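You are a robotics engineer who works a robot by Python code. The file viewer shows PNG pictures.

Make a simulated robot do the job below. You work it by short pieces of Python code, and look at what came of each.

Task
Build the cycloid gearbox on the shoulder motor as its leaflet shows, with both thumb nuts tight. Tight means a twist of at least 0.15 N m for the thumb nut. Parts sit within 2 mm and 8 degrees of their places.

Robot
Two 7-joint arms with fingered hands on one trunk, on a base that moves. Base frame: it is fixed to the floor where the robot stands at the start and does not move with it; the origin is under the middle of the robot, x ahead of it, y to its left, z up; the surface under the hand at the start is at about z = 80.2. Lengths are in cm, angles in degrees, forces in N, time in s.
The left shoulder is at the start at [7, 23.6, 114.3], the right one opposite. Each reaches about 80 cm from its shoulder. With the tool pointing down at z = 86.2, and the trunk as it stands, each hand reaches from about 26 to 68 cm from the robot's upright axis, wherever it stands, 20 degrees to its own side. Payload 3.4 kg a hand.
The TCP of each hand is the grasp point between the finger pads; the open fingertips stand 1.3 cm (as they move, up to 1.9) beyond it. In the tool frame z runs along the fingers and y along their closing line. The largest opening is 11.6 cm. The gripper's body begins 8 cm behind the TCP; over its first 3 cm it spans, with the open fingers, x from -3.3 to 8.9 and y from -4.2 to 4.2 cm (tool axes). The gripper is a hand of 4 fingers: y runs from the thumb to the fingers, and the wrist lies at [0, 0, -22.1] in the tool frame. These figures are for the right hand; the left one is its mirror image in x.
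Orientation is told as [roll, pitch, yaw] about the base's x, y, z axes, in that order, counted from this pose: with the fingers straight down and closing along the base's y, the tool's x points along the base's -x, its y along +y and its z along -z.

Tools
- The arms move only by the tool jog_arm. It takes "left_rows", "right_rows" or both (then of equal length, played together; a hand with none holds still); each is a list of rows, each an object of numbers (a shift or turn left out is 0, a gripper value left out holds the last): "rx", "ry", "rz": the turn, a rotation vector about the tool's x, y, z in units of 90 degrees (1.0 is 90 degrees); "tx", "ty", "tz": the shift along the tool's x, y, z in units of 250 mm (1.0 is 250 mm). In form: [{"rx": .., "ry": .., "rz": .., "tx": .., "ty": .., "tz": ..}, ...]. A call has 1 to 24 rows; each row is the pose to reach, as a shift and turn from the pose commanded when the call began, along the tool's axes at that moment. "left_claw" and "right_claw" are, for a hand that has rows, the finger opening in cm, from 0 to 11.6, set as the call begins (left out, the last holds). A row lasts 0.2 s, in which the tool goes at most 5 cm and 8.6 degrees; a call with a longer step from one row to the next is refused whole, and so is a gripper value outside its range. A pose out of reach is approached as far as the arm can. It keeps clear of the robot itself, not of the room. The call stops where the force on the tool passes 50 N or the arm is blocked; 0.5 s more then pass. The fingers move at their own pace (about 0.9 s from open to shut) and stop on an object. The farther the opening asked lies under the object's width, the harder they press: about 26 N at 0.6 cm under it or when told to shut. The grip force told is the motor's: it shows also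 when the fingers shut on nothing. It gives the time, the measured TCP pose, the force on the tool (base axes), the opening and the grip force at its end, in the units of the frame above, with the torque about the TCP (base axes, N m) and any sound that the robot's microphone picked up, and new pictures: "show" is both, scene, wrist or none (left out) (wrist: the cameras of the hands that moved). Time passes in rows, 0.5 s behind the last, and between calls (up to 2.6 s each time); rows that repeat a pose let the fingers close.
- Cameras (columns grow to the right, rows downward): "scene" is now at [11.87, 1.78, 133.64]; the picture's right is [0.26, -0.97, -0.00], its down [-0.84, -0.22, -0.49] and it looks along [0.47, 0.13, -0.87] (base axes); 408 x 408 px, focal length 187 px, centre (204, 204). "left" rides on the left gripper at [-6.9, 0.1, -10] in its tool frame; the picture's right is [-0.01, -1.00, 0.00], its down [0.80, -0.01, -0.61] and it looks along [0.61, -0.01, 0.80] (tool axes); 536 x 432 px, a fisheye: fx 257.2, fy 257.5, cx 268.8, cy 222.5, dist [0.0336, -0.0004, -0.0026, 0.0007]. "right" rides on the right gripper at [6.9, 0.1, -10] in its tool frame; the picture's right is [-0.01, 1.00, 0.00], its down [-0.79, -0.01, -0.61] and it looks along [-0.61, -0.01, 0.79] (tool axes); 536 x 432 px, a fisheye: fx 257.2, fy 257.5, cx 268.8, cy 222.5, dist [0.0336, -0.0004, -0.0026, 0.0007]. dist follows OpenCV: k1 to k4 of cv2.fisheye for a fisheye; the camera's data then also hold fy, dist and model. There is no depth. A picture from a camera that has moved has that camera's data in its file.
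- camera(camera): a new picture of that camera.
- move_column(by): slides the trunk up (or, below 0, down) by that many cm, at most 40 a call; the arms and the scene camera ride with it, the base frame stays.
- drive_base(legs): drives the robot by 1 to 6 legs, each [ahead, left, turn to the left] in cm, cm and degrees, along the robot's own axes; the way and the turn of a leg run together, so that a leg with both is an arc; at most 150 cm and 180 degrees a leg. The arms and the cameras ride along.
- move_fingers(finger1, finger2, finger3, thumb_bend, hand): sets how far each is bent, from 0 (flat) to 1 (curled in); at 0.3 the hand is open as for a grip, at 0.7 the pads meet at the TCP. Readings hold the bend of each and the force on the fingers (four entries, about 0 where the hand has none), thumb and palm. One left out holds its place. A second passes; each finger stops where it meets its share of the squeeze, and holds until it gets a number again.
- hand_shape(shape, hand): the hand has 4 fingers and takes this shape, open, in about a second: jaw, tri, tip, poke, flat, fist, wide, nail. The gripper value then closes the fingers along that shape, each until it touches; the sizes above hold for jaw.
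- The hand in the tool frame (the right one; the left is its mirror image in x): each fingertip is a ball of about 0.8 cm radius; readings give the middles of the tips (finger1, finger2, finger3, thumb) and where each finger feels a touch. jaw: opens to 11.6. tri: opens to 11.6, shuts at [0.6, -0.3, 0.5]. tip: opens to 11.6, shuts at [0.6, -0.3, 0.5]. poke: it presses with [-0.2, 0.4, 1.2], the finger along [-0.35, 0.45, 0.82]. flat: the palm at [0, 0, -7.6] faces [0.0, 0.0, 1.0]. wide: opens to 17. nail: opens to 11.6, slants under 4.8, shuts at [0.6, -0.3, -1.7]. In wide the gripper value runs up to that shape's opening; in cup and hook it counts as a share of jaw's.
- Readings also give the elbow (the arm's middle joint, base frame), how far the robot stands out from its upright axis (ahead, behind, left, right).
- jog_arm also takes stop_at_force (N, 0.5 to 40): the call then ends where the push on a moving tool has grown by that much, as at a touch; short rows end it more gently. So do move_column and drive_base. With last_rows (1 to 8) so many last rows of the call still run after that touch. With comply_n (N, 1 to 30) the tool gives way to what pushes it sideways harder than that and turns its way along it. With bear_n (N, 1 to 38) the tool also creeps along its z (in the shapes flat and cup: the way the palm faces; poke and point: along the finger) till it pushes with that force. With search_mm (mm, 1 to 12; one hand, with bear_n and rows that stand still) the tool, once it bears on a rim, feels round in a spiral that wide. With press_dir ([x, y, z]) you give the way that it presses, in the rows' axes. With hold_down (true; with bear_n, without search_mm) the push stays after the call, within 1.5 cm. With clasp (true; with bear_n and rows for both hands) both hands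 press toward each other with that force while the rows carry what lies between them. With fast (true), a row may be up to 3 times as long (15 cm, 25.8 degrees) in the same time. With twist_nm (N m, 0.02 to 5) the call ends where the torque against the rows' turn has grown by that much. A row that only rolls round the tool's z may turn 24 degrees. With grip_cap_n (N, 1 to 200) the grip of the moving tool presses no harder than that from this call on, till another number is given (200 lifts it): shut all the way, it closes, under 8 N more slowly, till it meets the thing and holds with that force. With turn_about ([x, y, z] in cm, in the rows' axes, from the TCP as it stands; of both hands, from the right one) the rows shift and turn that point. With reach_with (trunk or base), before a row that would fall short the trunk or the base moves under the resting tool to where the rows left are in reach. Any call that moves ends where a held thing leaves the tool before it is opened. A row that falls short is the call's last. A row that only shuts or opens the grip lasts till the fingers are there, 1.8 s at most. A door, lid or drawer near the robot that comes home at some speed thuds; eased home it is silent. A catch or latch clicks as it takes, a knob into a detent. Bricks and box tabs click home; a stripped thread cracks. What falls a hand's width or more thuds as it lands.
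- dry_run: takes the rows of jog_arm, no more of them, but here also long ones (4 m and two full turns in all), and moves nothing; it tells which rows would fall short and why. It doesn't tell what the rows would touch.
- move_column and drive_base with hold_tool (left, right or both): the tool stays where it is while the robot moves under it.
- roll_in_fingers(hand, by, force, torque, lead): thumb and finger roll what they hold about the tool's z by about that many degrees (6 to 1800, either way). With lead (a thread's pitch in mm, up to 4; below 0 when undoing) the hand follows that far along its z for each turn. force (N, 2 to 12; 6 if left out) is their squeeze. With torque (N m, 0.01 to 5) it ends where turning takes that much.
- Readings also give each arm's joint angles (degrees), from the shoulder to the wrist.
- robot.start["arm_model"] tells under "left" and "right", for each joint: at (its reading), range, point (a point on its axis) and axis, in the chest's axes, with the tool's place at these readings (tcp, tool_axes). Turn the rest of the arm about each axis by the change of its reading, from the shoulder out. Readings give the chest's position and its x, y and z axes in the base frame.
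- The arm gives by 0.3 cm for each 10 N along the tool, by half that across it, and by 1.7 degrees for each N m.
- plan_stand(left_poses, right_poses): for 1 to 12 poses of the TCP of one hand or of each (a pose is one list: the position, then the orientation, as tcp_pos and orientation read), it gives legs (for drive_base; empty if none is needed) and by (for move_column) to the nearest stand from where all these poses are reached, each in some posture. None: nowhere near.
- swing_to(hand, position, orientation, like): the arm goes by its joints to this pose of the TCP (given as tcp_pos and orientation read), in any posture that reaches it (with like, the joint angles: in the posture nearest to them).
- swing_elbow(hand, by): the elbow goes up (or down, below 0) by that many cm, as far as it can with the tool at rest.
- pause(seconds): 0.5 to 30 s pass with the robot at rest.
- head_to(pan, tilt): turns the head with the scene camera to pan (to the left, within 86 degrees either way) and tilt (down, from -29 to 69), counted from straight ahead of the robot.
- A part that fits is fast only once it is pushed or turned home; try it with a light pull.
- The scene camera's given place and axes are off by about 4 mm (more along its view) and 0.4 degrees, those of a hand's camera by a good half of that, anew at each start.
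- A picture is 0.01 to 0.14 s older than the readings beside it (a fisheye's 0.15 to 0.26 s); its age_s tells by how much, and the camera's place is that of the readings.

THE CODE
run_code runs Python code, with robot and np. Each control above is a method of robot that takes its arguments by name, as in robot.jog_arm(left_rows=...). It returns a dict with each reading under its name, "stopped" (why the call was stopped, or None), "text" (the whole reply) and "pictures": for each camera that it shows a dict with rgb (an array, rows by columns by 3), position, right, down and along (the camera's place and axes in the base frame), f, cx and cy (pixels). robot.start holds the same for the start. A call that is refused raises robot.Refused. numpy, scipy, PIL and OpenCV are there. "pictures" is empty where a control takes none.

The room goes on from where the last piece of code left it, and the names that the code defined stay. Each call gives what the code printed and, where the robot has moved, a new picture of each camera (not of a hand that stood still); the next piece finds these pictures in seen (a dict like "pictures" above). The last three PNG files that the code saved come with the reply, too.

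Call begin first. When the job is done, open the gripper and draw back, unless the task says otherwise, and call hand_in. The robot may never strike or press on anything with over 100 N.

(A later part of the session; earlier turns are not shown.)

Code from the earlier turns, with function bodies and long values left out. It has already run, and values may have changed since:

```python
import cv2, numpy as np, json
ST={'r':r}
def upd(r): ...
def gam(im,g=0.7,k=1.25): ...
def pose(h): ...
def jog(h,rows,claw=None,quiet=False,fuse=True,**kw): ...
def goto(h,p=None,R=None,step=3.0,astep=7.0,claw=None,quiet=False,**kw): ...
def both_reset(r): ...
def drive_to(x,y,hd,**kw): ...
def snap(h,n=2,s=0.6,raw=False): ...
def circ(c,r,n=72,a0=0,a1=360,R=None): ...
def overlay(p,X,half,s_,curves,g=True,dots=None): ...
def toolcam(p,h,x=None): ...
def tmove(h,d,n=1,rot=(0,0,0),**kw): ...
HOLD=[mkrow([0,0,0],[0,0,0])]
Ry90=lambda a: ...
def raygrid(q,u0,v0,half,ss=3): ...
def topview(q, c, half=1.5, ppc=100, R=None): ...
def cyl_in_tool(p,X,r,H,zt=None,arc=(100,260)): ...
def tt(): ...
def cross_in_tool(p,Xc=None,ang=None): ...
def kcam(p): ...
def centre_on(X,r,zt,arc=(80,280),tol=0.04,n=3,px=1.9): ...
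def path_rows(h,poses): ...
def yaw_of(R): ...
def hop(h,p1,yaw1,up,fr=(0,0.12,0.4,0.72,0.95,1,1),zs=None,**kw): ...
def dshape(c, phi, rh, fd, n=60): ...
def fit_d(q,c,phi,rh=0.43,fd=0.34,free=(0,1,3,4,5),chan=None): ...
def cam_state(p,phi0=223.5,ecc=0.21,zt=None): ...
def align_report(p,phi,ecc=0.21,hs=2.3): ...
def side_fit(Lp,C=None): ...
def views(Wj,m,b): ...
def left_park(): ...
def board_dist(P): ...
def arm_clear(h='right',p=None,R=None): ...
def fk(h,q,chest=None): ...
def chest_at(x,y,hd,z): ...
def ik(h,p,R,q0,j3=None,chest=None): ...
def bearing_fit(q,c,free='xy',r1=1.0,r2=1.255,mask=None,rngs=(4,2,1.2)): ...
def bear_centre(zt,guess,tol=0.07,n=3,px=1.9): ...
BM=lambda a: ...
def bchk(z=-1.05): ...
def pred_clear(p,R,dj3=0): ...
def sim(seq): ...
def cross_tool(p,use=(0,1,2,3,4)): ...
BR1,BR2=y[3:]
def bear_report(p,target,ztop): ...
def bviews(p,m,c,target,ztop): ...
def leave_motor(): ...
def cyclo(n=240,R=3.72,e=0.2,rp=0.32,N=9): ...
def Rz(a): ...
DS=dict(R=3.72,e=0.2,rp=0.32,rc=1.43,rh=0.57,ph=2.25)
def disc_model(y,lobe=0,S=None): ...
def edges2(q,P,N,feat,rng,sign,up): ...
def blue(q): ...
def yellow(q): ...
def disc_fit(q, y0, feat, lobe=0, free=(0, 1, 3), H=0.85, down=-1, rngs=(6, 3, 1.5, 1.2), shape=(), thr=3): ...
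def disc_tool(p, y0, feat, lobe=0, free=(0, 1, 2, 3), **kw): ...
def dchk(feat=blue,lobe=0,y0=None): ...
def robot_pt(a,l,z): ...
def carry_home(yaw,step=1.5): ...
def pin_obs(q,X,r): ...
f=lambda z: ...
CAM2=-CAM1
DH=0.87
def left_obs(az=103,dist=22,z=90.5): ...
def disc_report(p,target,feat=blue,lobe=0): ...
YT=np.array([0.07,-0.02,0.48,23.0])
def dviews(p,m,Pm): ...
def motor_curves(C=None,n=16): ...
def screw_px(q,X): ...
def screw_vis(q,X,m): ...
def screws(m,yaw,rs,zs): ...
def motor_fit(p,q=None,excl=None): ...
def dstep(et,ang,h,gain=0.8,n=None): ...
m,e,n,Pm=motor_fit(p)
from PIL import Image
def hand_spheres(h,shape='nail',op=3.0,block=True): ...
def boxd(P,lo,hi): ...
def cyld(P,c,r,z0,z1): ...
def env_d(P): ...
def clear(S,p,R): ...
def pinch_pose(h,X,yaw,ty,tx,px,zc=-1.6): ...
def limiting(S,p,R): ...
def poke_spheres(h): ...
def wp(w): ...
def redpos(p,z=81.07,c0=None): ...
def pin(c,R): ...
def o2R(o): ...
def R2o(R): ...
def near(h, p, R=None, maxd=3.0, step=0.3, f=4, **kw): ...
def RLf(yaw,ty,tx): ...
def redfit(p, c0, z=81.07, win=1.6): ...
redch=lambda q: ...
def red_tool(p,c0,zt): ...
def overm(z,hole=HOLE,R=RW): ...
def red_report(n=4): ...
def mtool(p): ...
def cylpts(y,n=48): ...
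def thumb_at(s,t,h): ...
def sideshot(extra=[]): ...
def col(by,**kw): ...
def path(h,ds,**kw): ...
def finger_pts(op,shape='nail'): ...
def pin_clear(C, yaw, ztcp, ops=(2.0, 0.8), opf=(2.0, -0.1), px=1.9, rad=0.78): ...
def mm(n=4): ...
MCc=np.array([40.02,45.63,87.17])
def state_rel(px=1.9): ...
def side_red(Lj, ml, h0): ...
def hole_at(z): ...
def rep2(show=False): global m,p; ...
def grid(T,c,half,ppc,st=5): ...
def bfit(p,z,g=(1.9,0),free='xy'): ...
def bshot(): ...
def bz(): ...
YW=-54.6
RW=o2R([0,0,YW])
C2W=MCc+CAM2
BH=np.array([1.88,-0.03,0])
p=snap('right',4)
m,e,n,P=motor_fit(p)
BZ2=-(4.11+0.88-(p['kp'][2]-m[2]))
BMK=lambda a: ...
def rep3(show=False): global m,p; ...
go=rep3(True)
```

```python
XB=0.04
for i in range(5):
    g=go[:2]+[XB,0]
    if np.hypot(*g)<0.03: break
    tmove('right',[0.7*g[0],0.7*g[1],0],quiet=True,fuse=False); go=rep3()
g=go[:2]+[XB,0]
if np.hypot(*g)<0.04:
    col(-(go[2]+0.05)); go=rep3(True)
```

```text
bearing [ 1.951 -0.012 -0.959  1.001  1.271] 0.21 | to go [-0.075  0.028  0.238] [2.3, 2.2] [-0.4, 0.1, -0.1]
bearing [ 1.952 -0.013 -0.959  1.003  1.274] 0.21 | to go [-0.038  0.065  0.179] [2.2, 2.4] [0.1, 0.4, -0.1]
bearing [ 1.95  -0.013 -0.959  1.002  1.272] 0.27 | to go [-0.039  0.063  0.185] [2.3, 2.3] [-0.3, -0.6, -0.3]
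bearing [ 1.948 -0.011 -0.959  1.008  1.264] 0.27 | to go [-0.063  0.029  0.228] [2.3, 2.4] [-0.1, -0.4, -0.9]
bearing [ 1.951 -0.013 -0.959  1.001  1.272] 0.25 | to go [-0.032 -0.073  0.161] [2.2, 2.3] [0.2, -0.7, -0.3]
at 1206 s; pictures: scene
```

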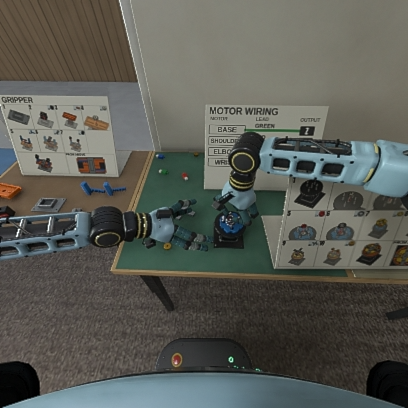

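```python
def trim(rep,off=(0,0),tol=0.035,n=12,gain=0.5,go=None):
    go=rep() if go is None else go
    for i in range(n):
        g=go[:2]+off
        if np.hypot(*g)<tol: return go,True
        assert np.hypot(*g)<0.5
        k=gain if np.hypot(*g)<0.15 else 0.9
        tmove('right',[k*g[0],k*g[1],np.random.uniform(-0.012,0.012)],quiet=True,fuse=False); go=rep()
    return go,np.hypot(*(go[:2]+off))<tol
go,ok=trim(rep3,(XB,0),go=go)
if ok: col(-(go[2]+0.03)); go=rep3(True)
```

```text
bearing [ 1.952 -0.012 -0.959  1.002  1.272] 0.24 | to go [-0.052  0.04   0.208] [2.3, 2.2] [0.1, -0.8, -0.5]
bearing [ 1.951 -0.013 -0.959  1.002  1.271] 0.29 | to go [-0.043 -0.1    0.185] [2.3, 2.3] [-0.1, 0.0, 0.2]
bearing [ 1.952 -0.014 -0.959  1.003  1.273] 0.2 | to go [ 0.003 -0.062  0.228] [2.3, 2.3] [-0.7, 0.5, -0.8]
bearing [ 1.951 -0.011 -0.959  1.003  1.271] 0.31 | to go [-0.032 -0.099  0.262] [2.3, 2.3] [-0.4, 0.3, -0.4]
bearing [ 1.947 -0.012 -0.959  1.008  1.26 ] 0.21 | to go [-0.043  0.017  0.312] [2.4, 2.3] [-0.2, 0.4, -0.5]
bearing [ 1.943 -0.006 -0.959  1.013  1.28 ] 0.27 | to go [-0.071 -0.027 -0.052] [2.4, 2.4] [-0.2, -0.1, -0.5]
at 1213 s; pictures: scene, left, a.png, b.png
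```

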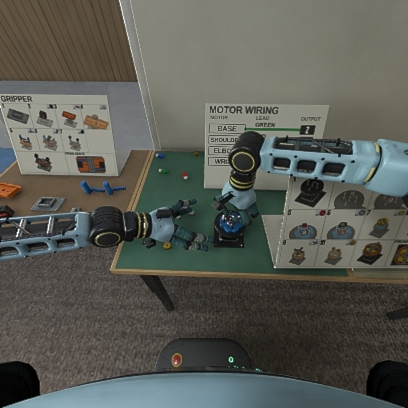

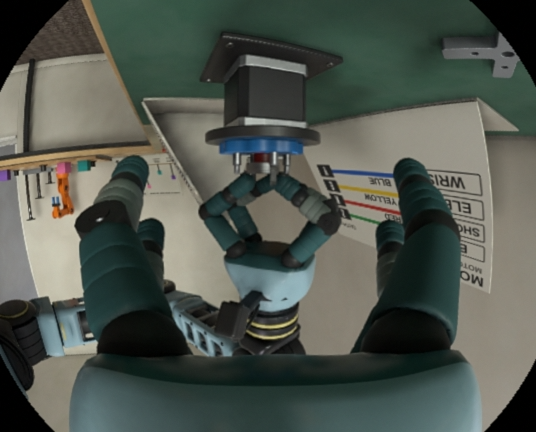

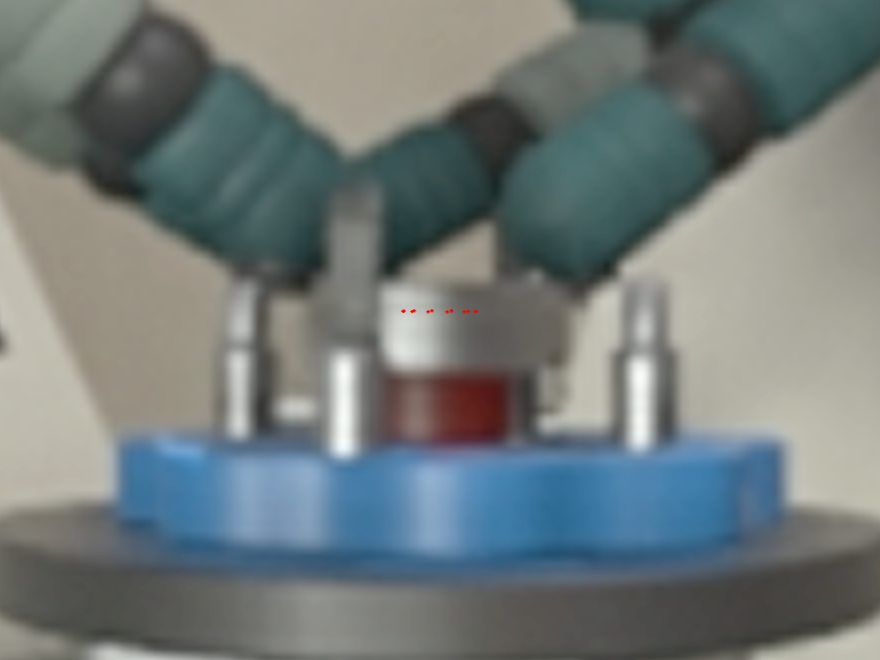

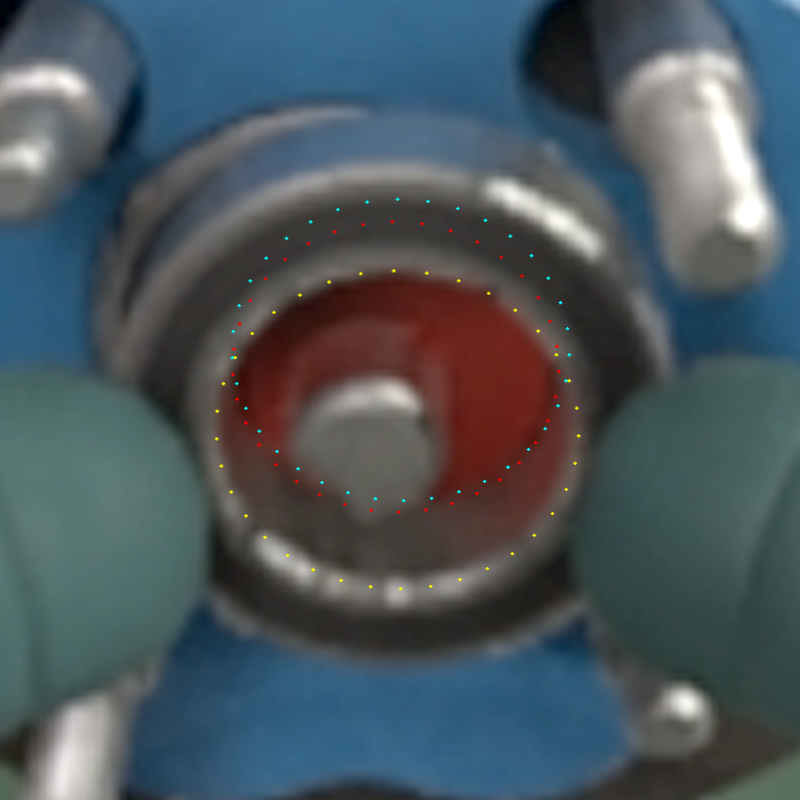

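```python
for by in(0.25,0.25,0.2):
    r=col(-by); go=rep3(True)
    if np.hypot(go[0]+XB,go[1])>0.12 or min(r['right_finger forces'][0::4])<1.2 or r['right_wrist_force'][2]>2.5: print('check'); break
```

```text
bearing [ 1.938 -0.021 -0.959  1.018  1.252] 0.2 | to go [-0.029  0.017 -0.309] [2.3, 2.3] [1.0, 0.2, 0.0]
bearing [ 1.937 -0.017 -0.959  1.033  1.288] 0.4 | to go [-0.009  0.006 -0.558] [2.5, 2.6] [1.7, -0.5, 0.4]
bearing [ 1.934 -0.021 -0.959  1.035  1.271] 0.3 | to go [-0.034 -0.015 -0.714] [2.4, 2.7] [-0.3, -0.3, -0.1]
at 1219 s; pictures: scene, right, left, a.png, b.png
```

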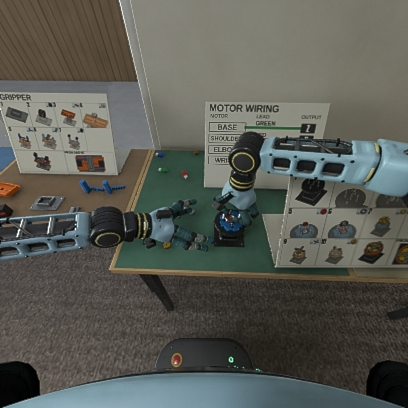

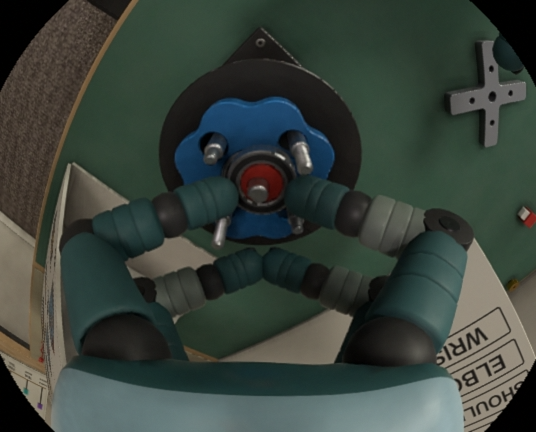

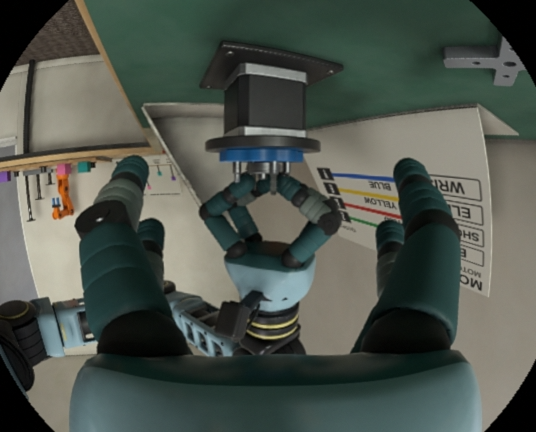

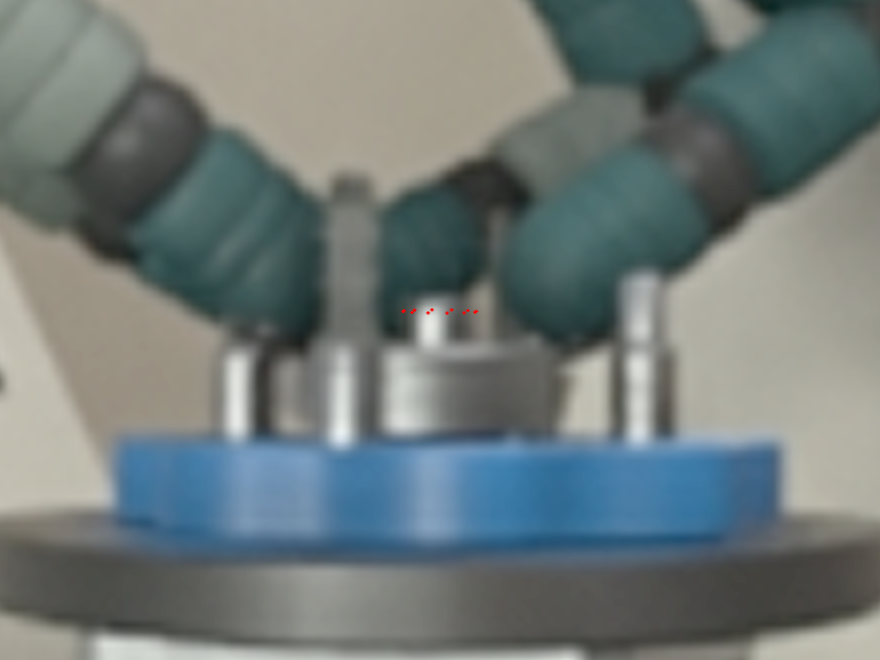

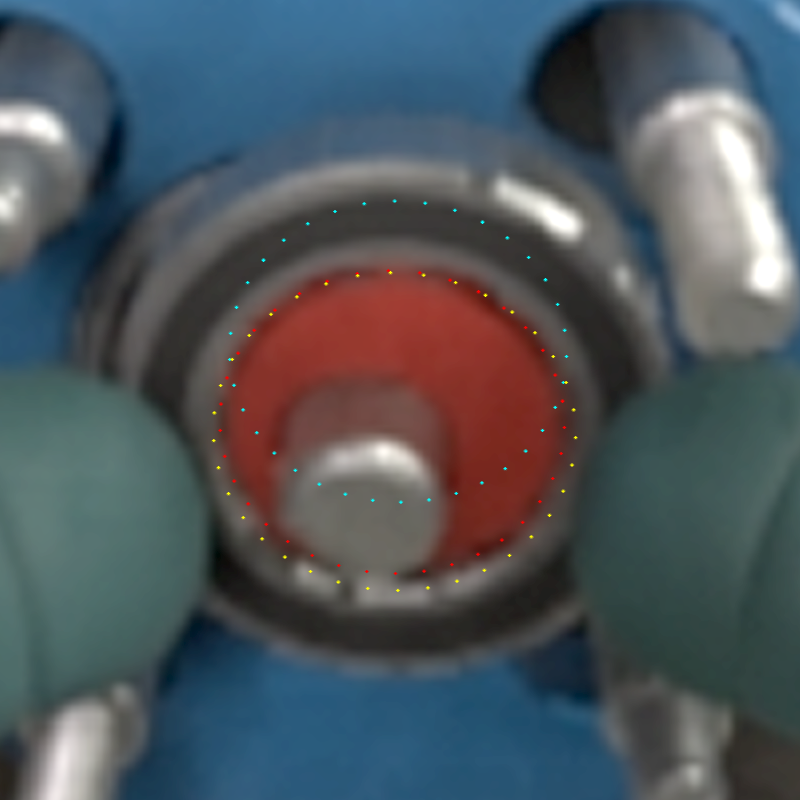

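```python
r=jog('right',HOLD*7,claw=2.9); print(r['right_finger forces'])
r=col(2.0); r=col(116-r['chest position'][2])
p=snap('right',4); m,e,n,P=motor_fit(p); q=kcam(p)
y,e2,k=bearing_fit(q,m+CAM2+[0,0,1.82],'xyab',BR1,BR2,mask=lambda a:np.ones(len(a),bool)); print(y[:3]-m,CAM2)
Image.fromarray(sideshot([circ(CAM2+[0,0,h_],1.4,24) for h_ in(0.9,1.8)])).save('a.png')
Image.fromarray(overlay(q,m+[0,0,1.5],55,8,[circ(m+CAM2+[0,0,1.82],1.4,30)])).save('b.png')
print(DS,YT,DH)
```

```text
t=1221.5 stop=None pos=[41.21, 44.06, 88.19] ori=[0.1, -0.2, -55.0] F=[-0.6, 0.1, 0.1] T=[-0.01, 0.01, 0.01] w=2.81 gf=0.0
    right_mean force : [-0.02, 0.06, -0.09]
    stops so far : 1, the hardest at 51 N
[0.0, 0.0, 0.0, 0.0, 0.0, 0.1]
[0.048 0.184 1.82 ] [ 0.033  0.197 -0.   ]
{'R': 3.647, 'e': 0.193, 'rp': 0.32, 'rc': 1.42, 'rh': 0.58, 'ph': 2.25} [ 0.07 -0.02  0.48 23.  ] 0.87
at 1224 s; pictures: scene, right, left, a.png, b.png
```

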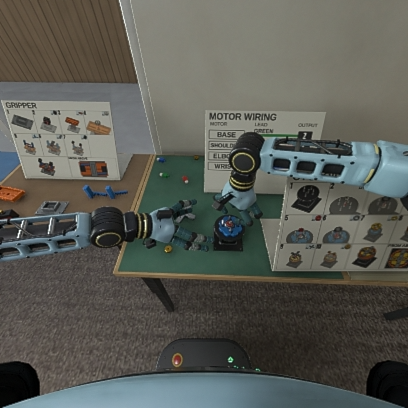

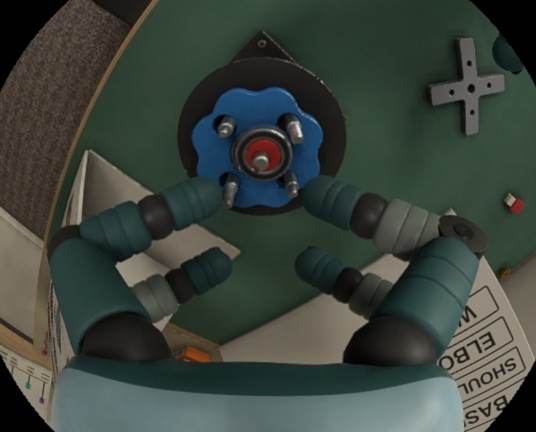

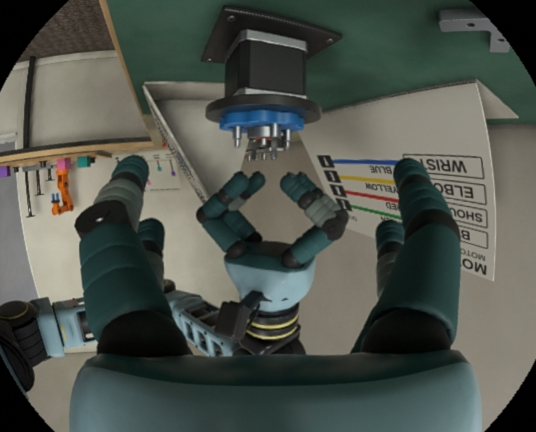

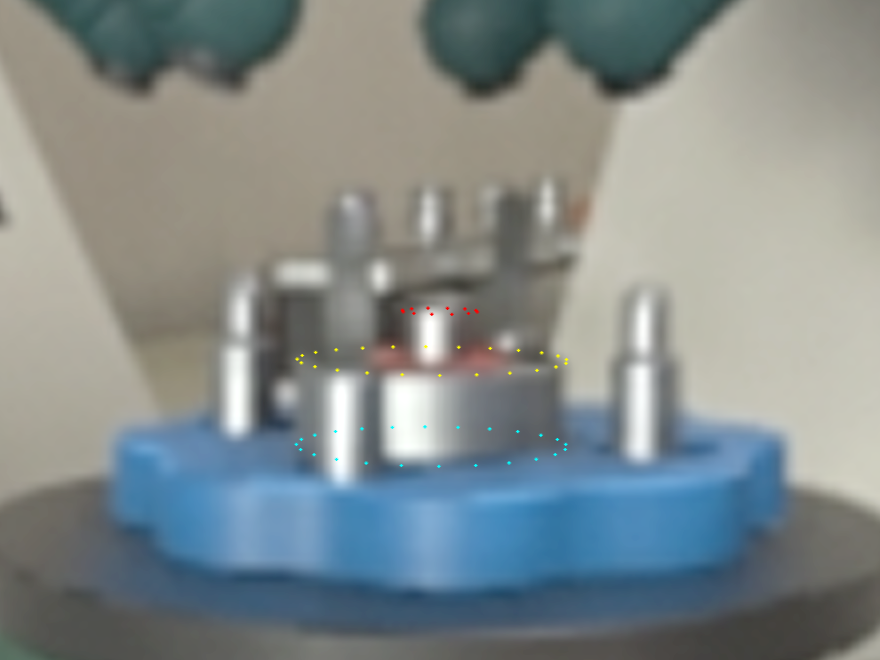

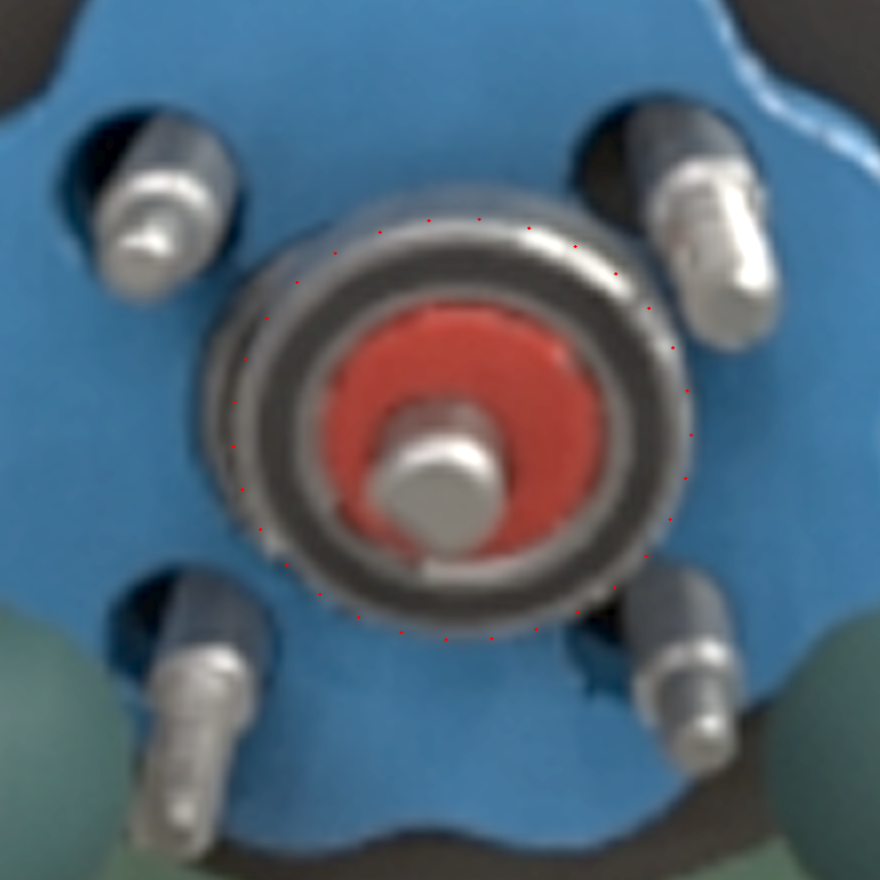

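```python
leave_motor()
r=both_reset(robot.move_column(by=120-ST['r']['chest position'][2]))
r=upd(robot.hand_shape(shape='jaw',hand='right'))
goto('right',[44,42,119],[0,0,-10],quiet=True,claw=7.4)
drive_to(-7,-5,-7.5); arm_clear('right'); arm_clear('left')
YD=np.array([30.2,-23,81.1])
goto('right',[36,-25,114],[0,0,-10],quiet=True); arm_clear('right')
goto('right',YD+[1.5,0,13],[0,0,-10],quiet=True); arm_clear('right')
p=snap('right',3); q=kcam(p); print(ST['r']['right_joint angles'])
cc=[30.2,-23,81.1]; Image.fromarray(grid(gam(topview(q,cc,6,80)),cc,6,80,st=2)).save('a.png')
```

```text
base [-6.61, -4.93, -6.9] None
   elbow [ 19.55 -40.6  130.98] forearm axis {'gear': 36.2, 'wiring': 53.0} hand axis {'gear': 25.2, 'wiring': 45.5} hand surface {'gear': 17.9, 'wiring': 36.7}
   elbow [  7.52  44.94 121.11] forearm axis {'gear': 27.0, 'wiring': 47.8} hand axis {'gear': 20.4, 'wiring': 40.8} hand surface {'gear': 13.1, 'wiring': 31.8}
   elbow [ 15.79 -47.52 129.39] forearm axis {'gear': 33.3, 'wiring': 55.1} hand axis {'gear': 22.5, 'wiring': 49.4} hand surface {'gear': 14.3, 'wiring': 40.8}
   elbow [ 16.61 -48.92 121.98] forearm axis {'gear': 17.3, 'wiring': 48.9} hand axis {'gear': 14.3, 'wiring': 44.7} hand surface {'gear': 6.9, 'wiring': 36.0}
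[99.2, 45.1, -105.7, 118.3, 91.5, -79.0, -14.7]
at 1245 s; pictures: scene, right, left, a.png
```

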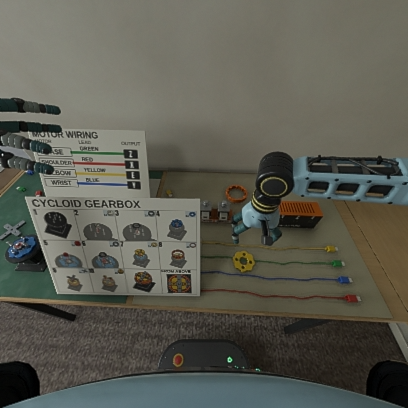

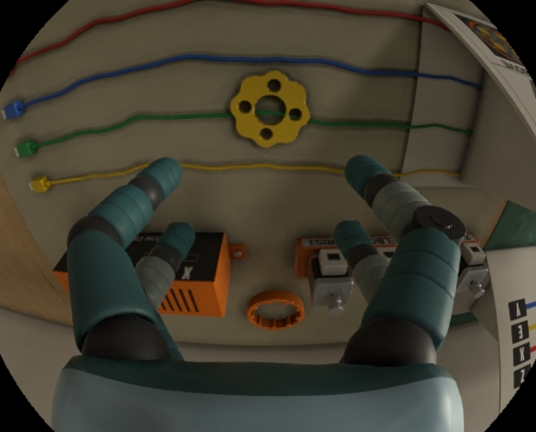

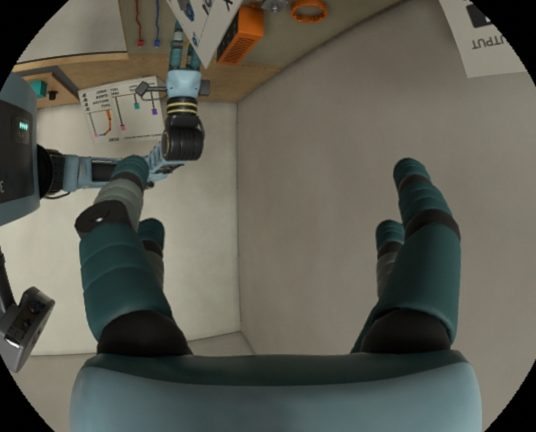

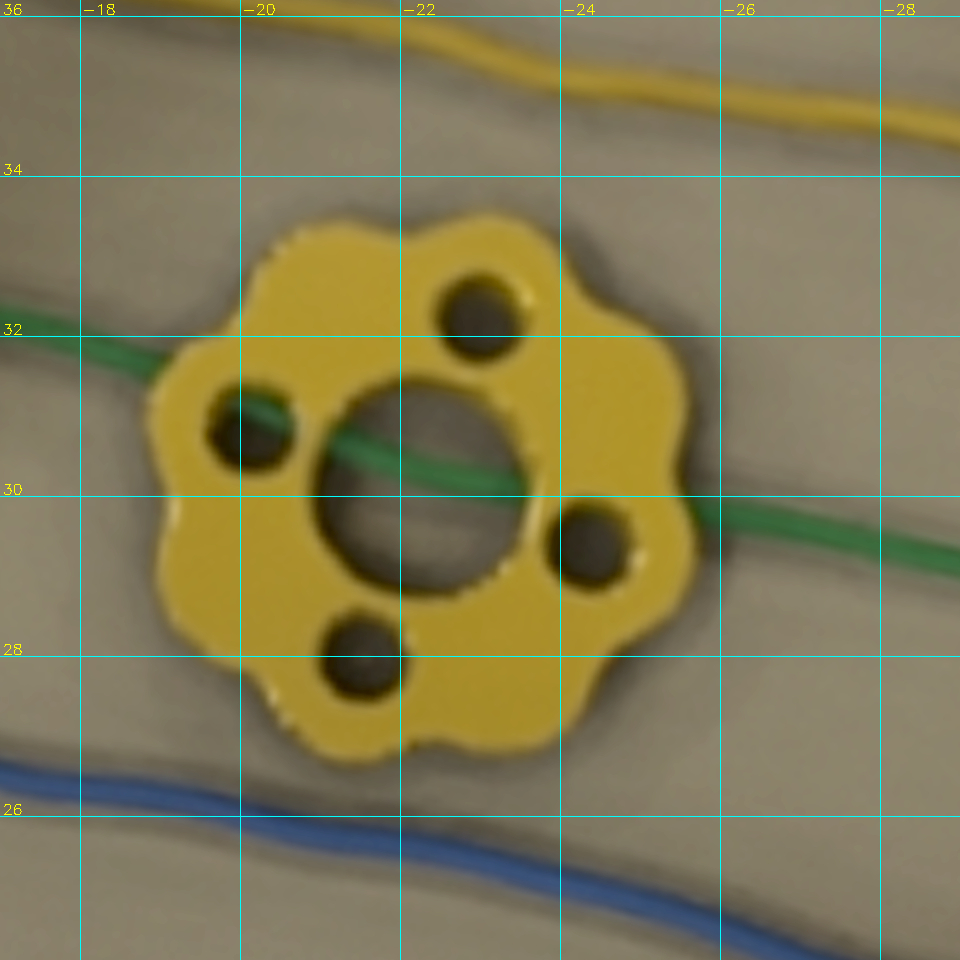

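```python
y,e,n,S_y,P=disc_fit(q,[30.1,-22.25,81.1,-19],yellow,22.5,free=(0,1,3),rngs=(3,2,1.2)); print(y,e,n)
YD=y[:3].copy(); ya=y[3]
goto('right',[YD[0],YD[1],86],[0,0,ya],step=2,quiet=True)
near('right',[YD[0],YD[1],83.0],o2R([0,0,ya]),maxd=4,step=0.6,f=0); arm_clear('right')
p=snap('right',3); y,e,n,_,P=disc_tool(p,[0,0,p['kp'][2]-81.1,0],yellow,22.5,free=(0,1,2,3)); print(y,e,n,p['kp'])
assert np.hypot(y[0],y[1])<0.6 and abs(y[3])<5
tmove('right',[y[0],y[1],1.1],n=3,rot=(0,0,y[3]),quiet=True,fuse=False)
p=snap('right',3); y,e,n,_,P=disc_tool(p,[0,0,p['kp'][2]-81.1,0],yellow,22.5,free=(0,1,2,3)); print(y,e,n,p['kp'],ST['r']['right_finger forces'])
Image.fromarray(overlay(toolcam(p,'right'),y[:3],130,4,[P])).save('a.png')
```

```text
[ 30.12  -22.276  81.1   -19.302] 0.10477280257158647 147
   elbow [ 17.73 -47.31 117.29] forearm axis {'gear': 14.1, 'wiring': 45.9} hand axis {'gear': 13.8, 'wiring': 42.0} hand surface {'gear': 7.8, 'wiring': 33.3}
[-0.116 -0.04   1.782 -0.068] 0.1273805677772147 198 [ 30.144 -22.267  82.935]
[ 0.043  0.119  0.854 -0.273] 0.19156033255312113 199 [ 30.24  -22.342  81.835] [0.0, 0.0, 0.0, 0.0, 0.1, 0.1]
at 1250 s; pictures: scene, right, a.png
```

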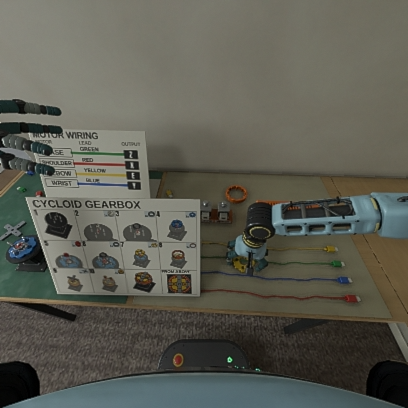

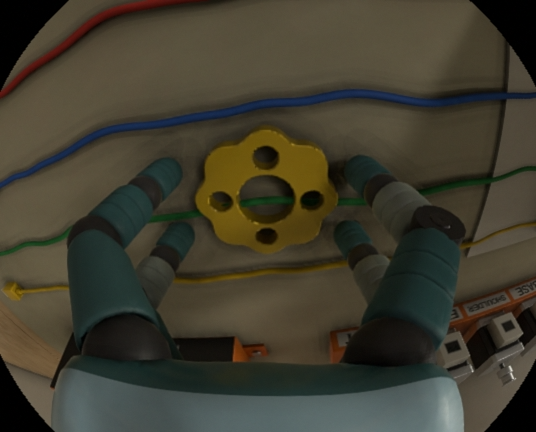

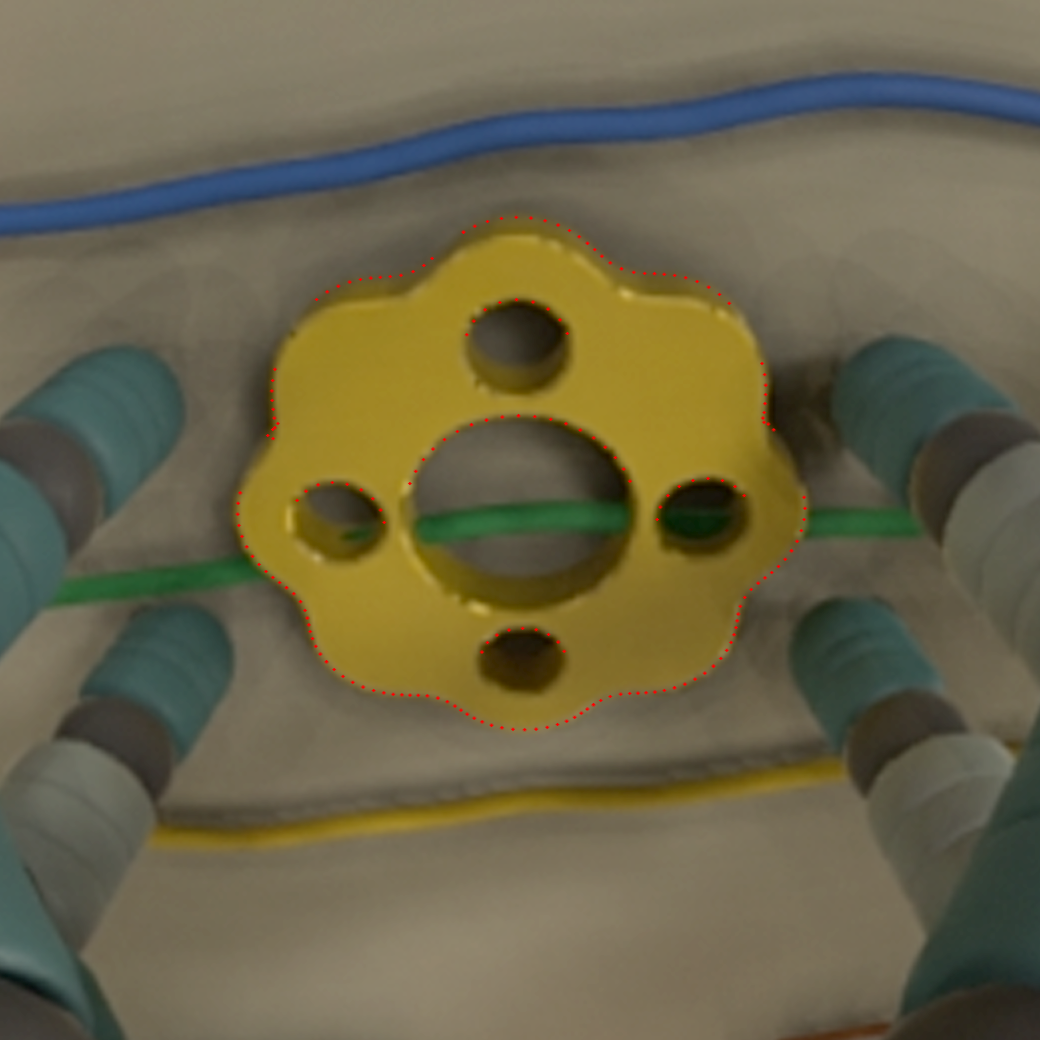

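```python
tmove('right',[0.03,0.1,0.15],quiet=True,fuse=False)
r=jog('right',HOLD*8,bear_n=2); print(r['right_finger forces'])
r=jog('right',HOLD*12,claw=0,grip_cap_n=4,bear_n=2); print(r['right_finger forces'],r['right_fingertips'])
YT=np.array([0.03,0,0.48,0.0])
p,y,P=dchk(yellow,22.5)
r=col(0.5); tt(); r=col(0.6); tt()
p,y,P=dchk(yellow,22.5)
Image.fromarray(overlay(toolcam(p,'right'),y[:3],130,4,[P])).save('a.png')
```

```text
t=1252.6 stop=None pos=[30.19, -22.28, 81.55] ori=[0.2, 0.0, -19.5] F=[-1.0, -0.3, 3.5] T=[-0.04, 0.0, -0.03] w=7.31 gf=0.1
    right_mean force : [-0.22, -0.11, 0.96]
    right_touch : [None, [-1.9, 4.83, 1.27], [-1.94, -4.95, 1.28], [1.83, -5.02, 1.31]]
    stops so far : 1, the hardest at 51 N
[0.1, 1.7, 0.5, 0.0, 1.6, 0.0]
t=1255.6 stop=None pos=[30.27, -22.28, 81.48] ori=[0.0, 0.1, -19.3] F=[-0.5, 0.6, 1.2] T=[-0.04, 0.0, -0.01] w=5.3 gf=3.5
    right_mean force : [-0.21, -0.27, 2.78]
    right_touch : [[1.84, 2.99, 0.61], [-1.78, 2.93, 0.51], [-1.93, -3.17, 0.71], [1.71, -2.82, 0.52]]
    stops so far : 1, the hardest at 51 N
[4.6, 3.1, 4.2, 0.1, 3.8, 0.1] [[1.88, 3.51, 0.56], [-1.89, 3.44, 0.39], [-1.88, -3.38, 0.47], [1.9, -3.41, 0.46]]
   disc [-0.014  0.008  0.448 -0.266 -0.16   0.243] 0.19 189
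   1256.8 [3.9, 3.1, 3.3, 0.1, 3.6, 0.0] [[1.75, 2.84, 0.48], [-1.81, 2.92, 0.54], [-1.75, -2.79, 0.49], [1.78, -2.85, 0.51]] 5.28
   1257.7 [3.9, 3.1, 3.2, 0.0, 3.7, 0.1] [[1.78, 2.85, 0.5], [-1.81, 2.86, 0.49], [-1.8, -2.81, 0.45], [1.72, -2.77, 0.47]] 5.28
   disc [-0.008  0.012  0.433 -0.229 -0.017  0.464] 0.19 188
at 1258 s; pictures: scene, right, left, a.png
```

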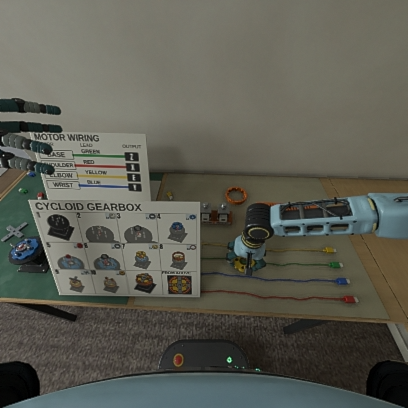

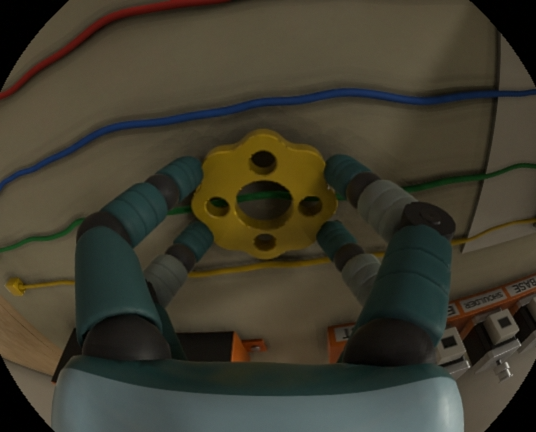

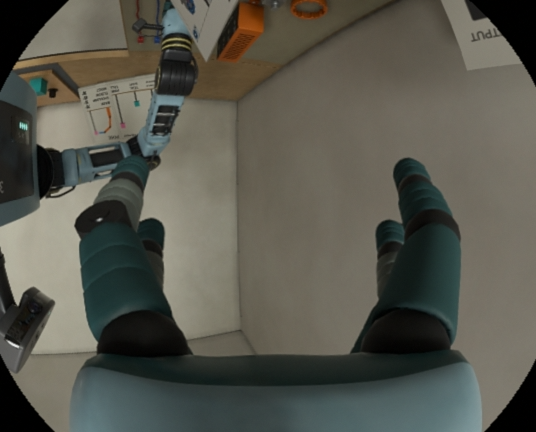

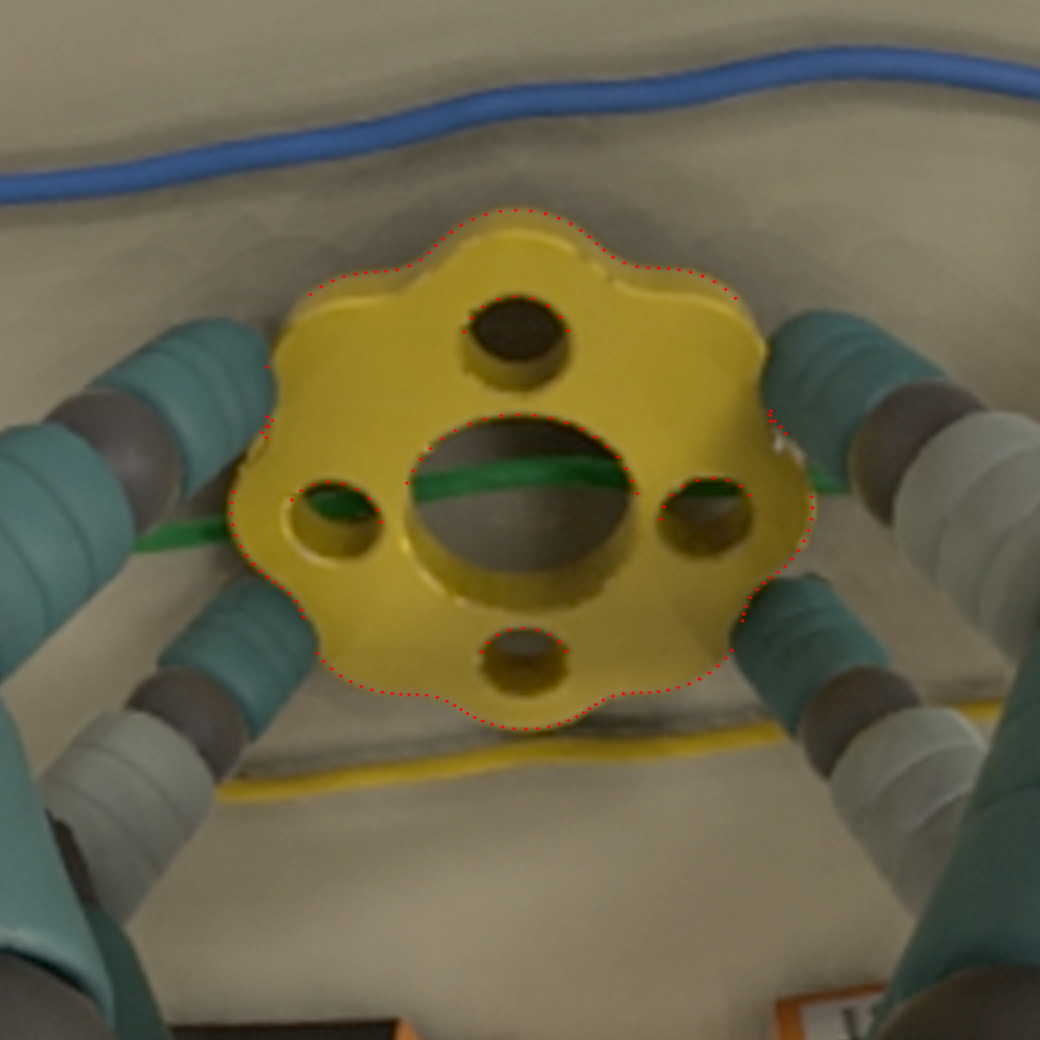

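```python
YT=y[:4].copy()
goto('right',pose('right')[0]+[1,-2,20],step=1.5,quiet=True); tt()
goto('right',[36,-26,113],step=1.5,quiet=True); tt()
carry_home(-9.6,step=1.5); arm_clear('right')
YW=-9.6; RW=o2R([0,0,YW])
goto('right',[MCc[0],MCc[1]+3,108],RW,step=1.5,quiet=True); tt()
goto('right',[MCc[0],MCc[1],93.6],RW,step=1.5,quiet=True); tt(); arm_clear('right')
left_obs(az=125,dist=23,z=91.5)
p,y,P=dchk(yellow,22.5); p=snap('right',4); et,ang,m,y,Pm=disc_report(p,np.array([0,0,3.45]),yellow,22.5); dviews(p,m,Pm)
```

```text
1261.4 [3.8, 3.1, 3.1, 0.0, 3.8, 0.1] [[1.79, 2.95, 0.56], [-1.87, 2.88, 0.47], [-1.8, -2.89, 0.47], [1.84, -2.83, 0.51]] 5.28
   1263.6 [3.8, 3.1, 3.0, 0.0, 3.7, 0.0] [[1.82, 2.9, 0.54], [-1.76, 2.93, 0.51], [-1.87, -2.82, 0.56], [1.87, -2.87, 0.42]] 5.28
   1265.6 [3.8, 3.1, 3.1, 0.0, 3.8, 0.0] [[1.8, 2.82, 0.51], [-1.7, 2.97, 0.5], [-1.79, -2.78, 0.47], [1.75, -2.76, 0.52]] 5.28
base [-0.87, 25.43, -6.7] None
   1268.2 [3.7, 3.0, 3.1, 0.0, 3.6, 0.0] [[1.79, 2.91, 0.48], [-1.77, 2.89, 0.43], [-1.81, -2.81, 0.51], [1.81, -2.79, 0.45]] 5.28
base [-4.14, 58.94, -6.0] None
   1271.0 [3.7, 3.0, 3.2, 0.0, 3.7, 0.0] [[1.83, 2.88, 0.51], [-1.85, 2.89, 0.51], [-1.89, -2.78, 0.46], [1.84, -2.83, 0.57]] 5.28
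[-3.99, 59.13, 116.11] [47.69, 37.22, 112.14] [41.04, 80.91, 119.3]
   elbow [ 22.37  21.65 126.06] forearm axis {'gear': 24.3, 'wiring': 38.7} hand axis {'gear': 16.1, 'wiring': 30.7} hand surface {'gear': 8.6, 'wiring': 24.1}
   1274.8 [3.7, 3.0, 3.1, 0.0, 3.6, 0.0] [[1.78, 2.95, 0.5], [-1.72, 2.92, 0.49], [-1.83, -2.82, 0.51], [1.82, -2.85, 0.51]] 5.29
   1277.2 [3.6, 3.1, 3.1, 0.0, 3.6, 0.1] [[1.81, 2.91, 0.49], [-1.78, 2.91, 0.56], [-1.77, -2.79, 0.51], [1.77, -2.77, 0.48]] 5.29
   elbow [ 22.92  20.18 119.52] forearm axis {'gear': 13.6, 'wiring': 36.0} hand axis {'gear': 12.8, 'wiring': 29.5} hand surface {'gear': 5.8, 'wiring': 22.9}
t=1278.8 stop=None pos=[37.17, 70.54, 108.03] ori=[0.3, 65.3, 117.9] F=[-0.1, 0.9, 0.4] T=[-0.01, -0.03, 0.01] w=11.58 gf=0.1
    left hand out of reach, approached as far as the arm can : row 6 (row 6: joint 4 at its end (1 is at the shoulder); short by 1.0 cm and 1.0 degrees)
    stops so far : 1, the hardest at 51 N
Traceback (most recent call last):
  File "code169", line 8, in <module>
    left_obs(az=125,dist=23,z=91.5)
    ~~~~~~~~^^^^^^^^^^^^^^^^^^^^^^^
  File "code90", line 5, in left_obs
    if pose('left')[0][2]>104: goto('left',p+[1,10,8],R,quiet=True)
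                               ~~~~^^^^^^^^^^^^^^^^^^^^^^^^^^^^^^^^
  File "code20", line 38, in goto
    if 'stop_at_force' not in kw and 'twist_nm' not in kw: raise RuntimeError('move fell short or stopped')
                                                           ^^^^^^^^^^^^^^^^^^^^^^^^^^^^^^^^^^^^^^^^^^^^^^^^
RuntimeError: move fell short or stopped
at 1279 s; pictures: scene, right, left
```

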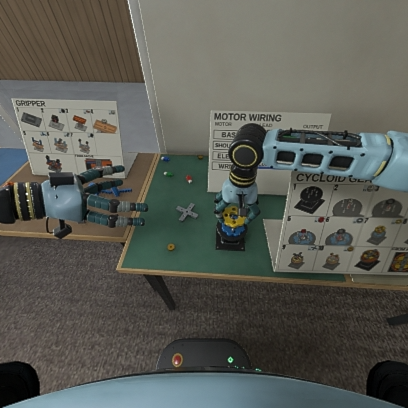

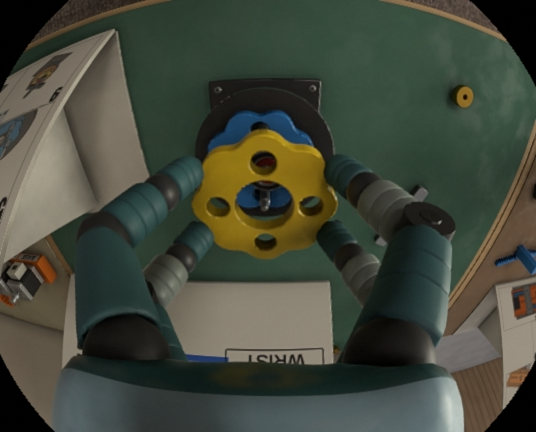

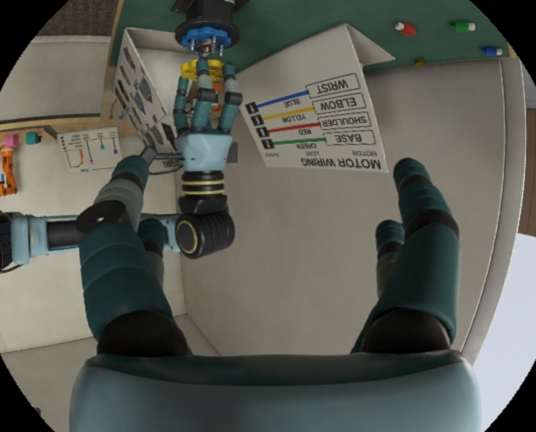

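```python
left_obs(az=103,dist=24,z=91.5)
p,y,P=dchk(yellow,22.5); p=snap('right',4); et,ang,m,y,Pm=disc_report(p,np.array([0,0,3.45]),yellow,22.5); dviews(p,m,Pm)
```

```text
disc [-0.043  0.023  0.491 -0.344 -0.063  0.06 ] 0.11 189
disc [-0.05   0.024  0.499 -0.372] 0.15 motor [40.045 45.554 87.19 ] 0.23 (69, 1) | to go [-0.11  -0.054  1.623] turn -0.21
at 1283 s; pictures: scene, left, b.png, a.png
```

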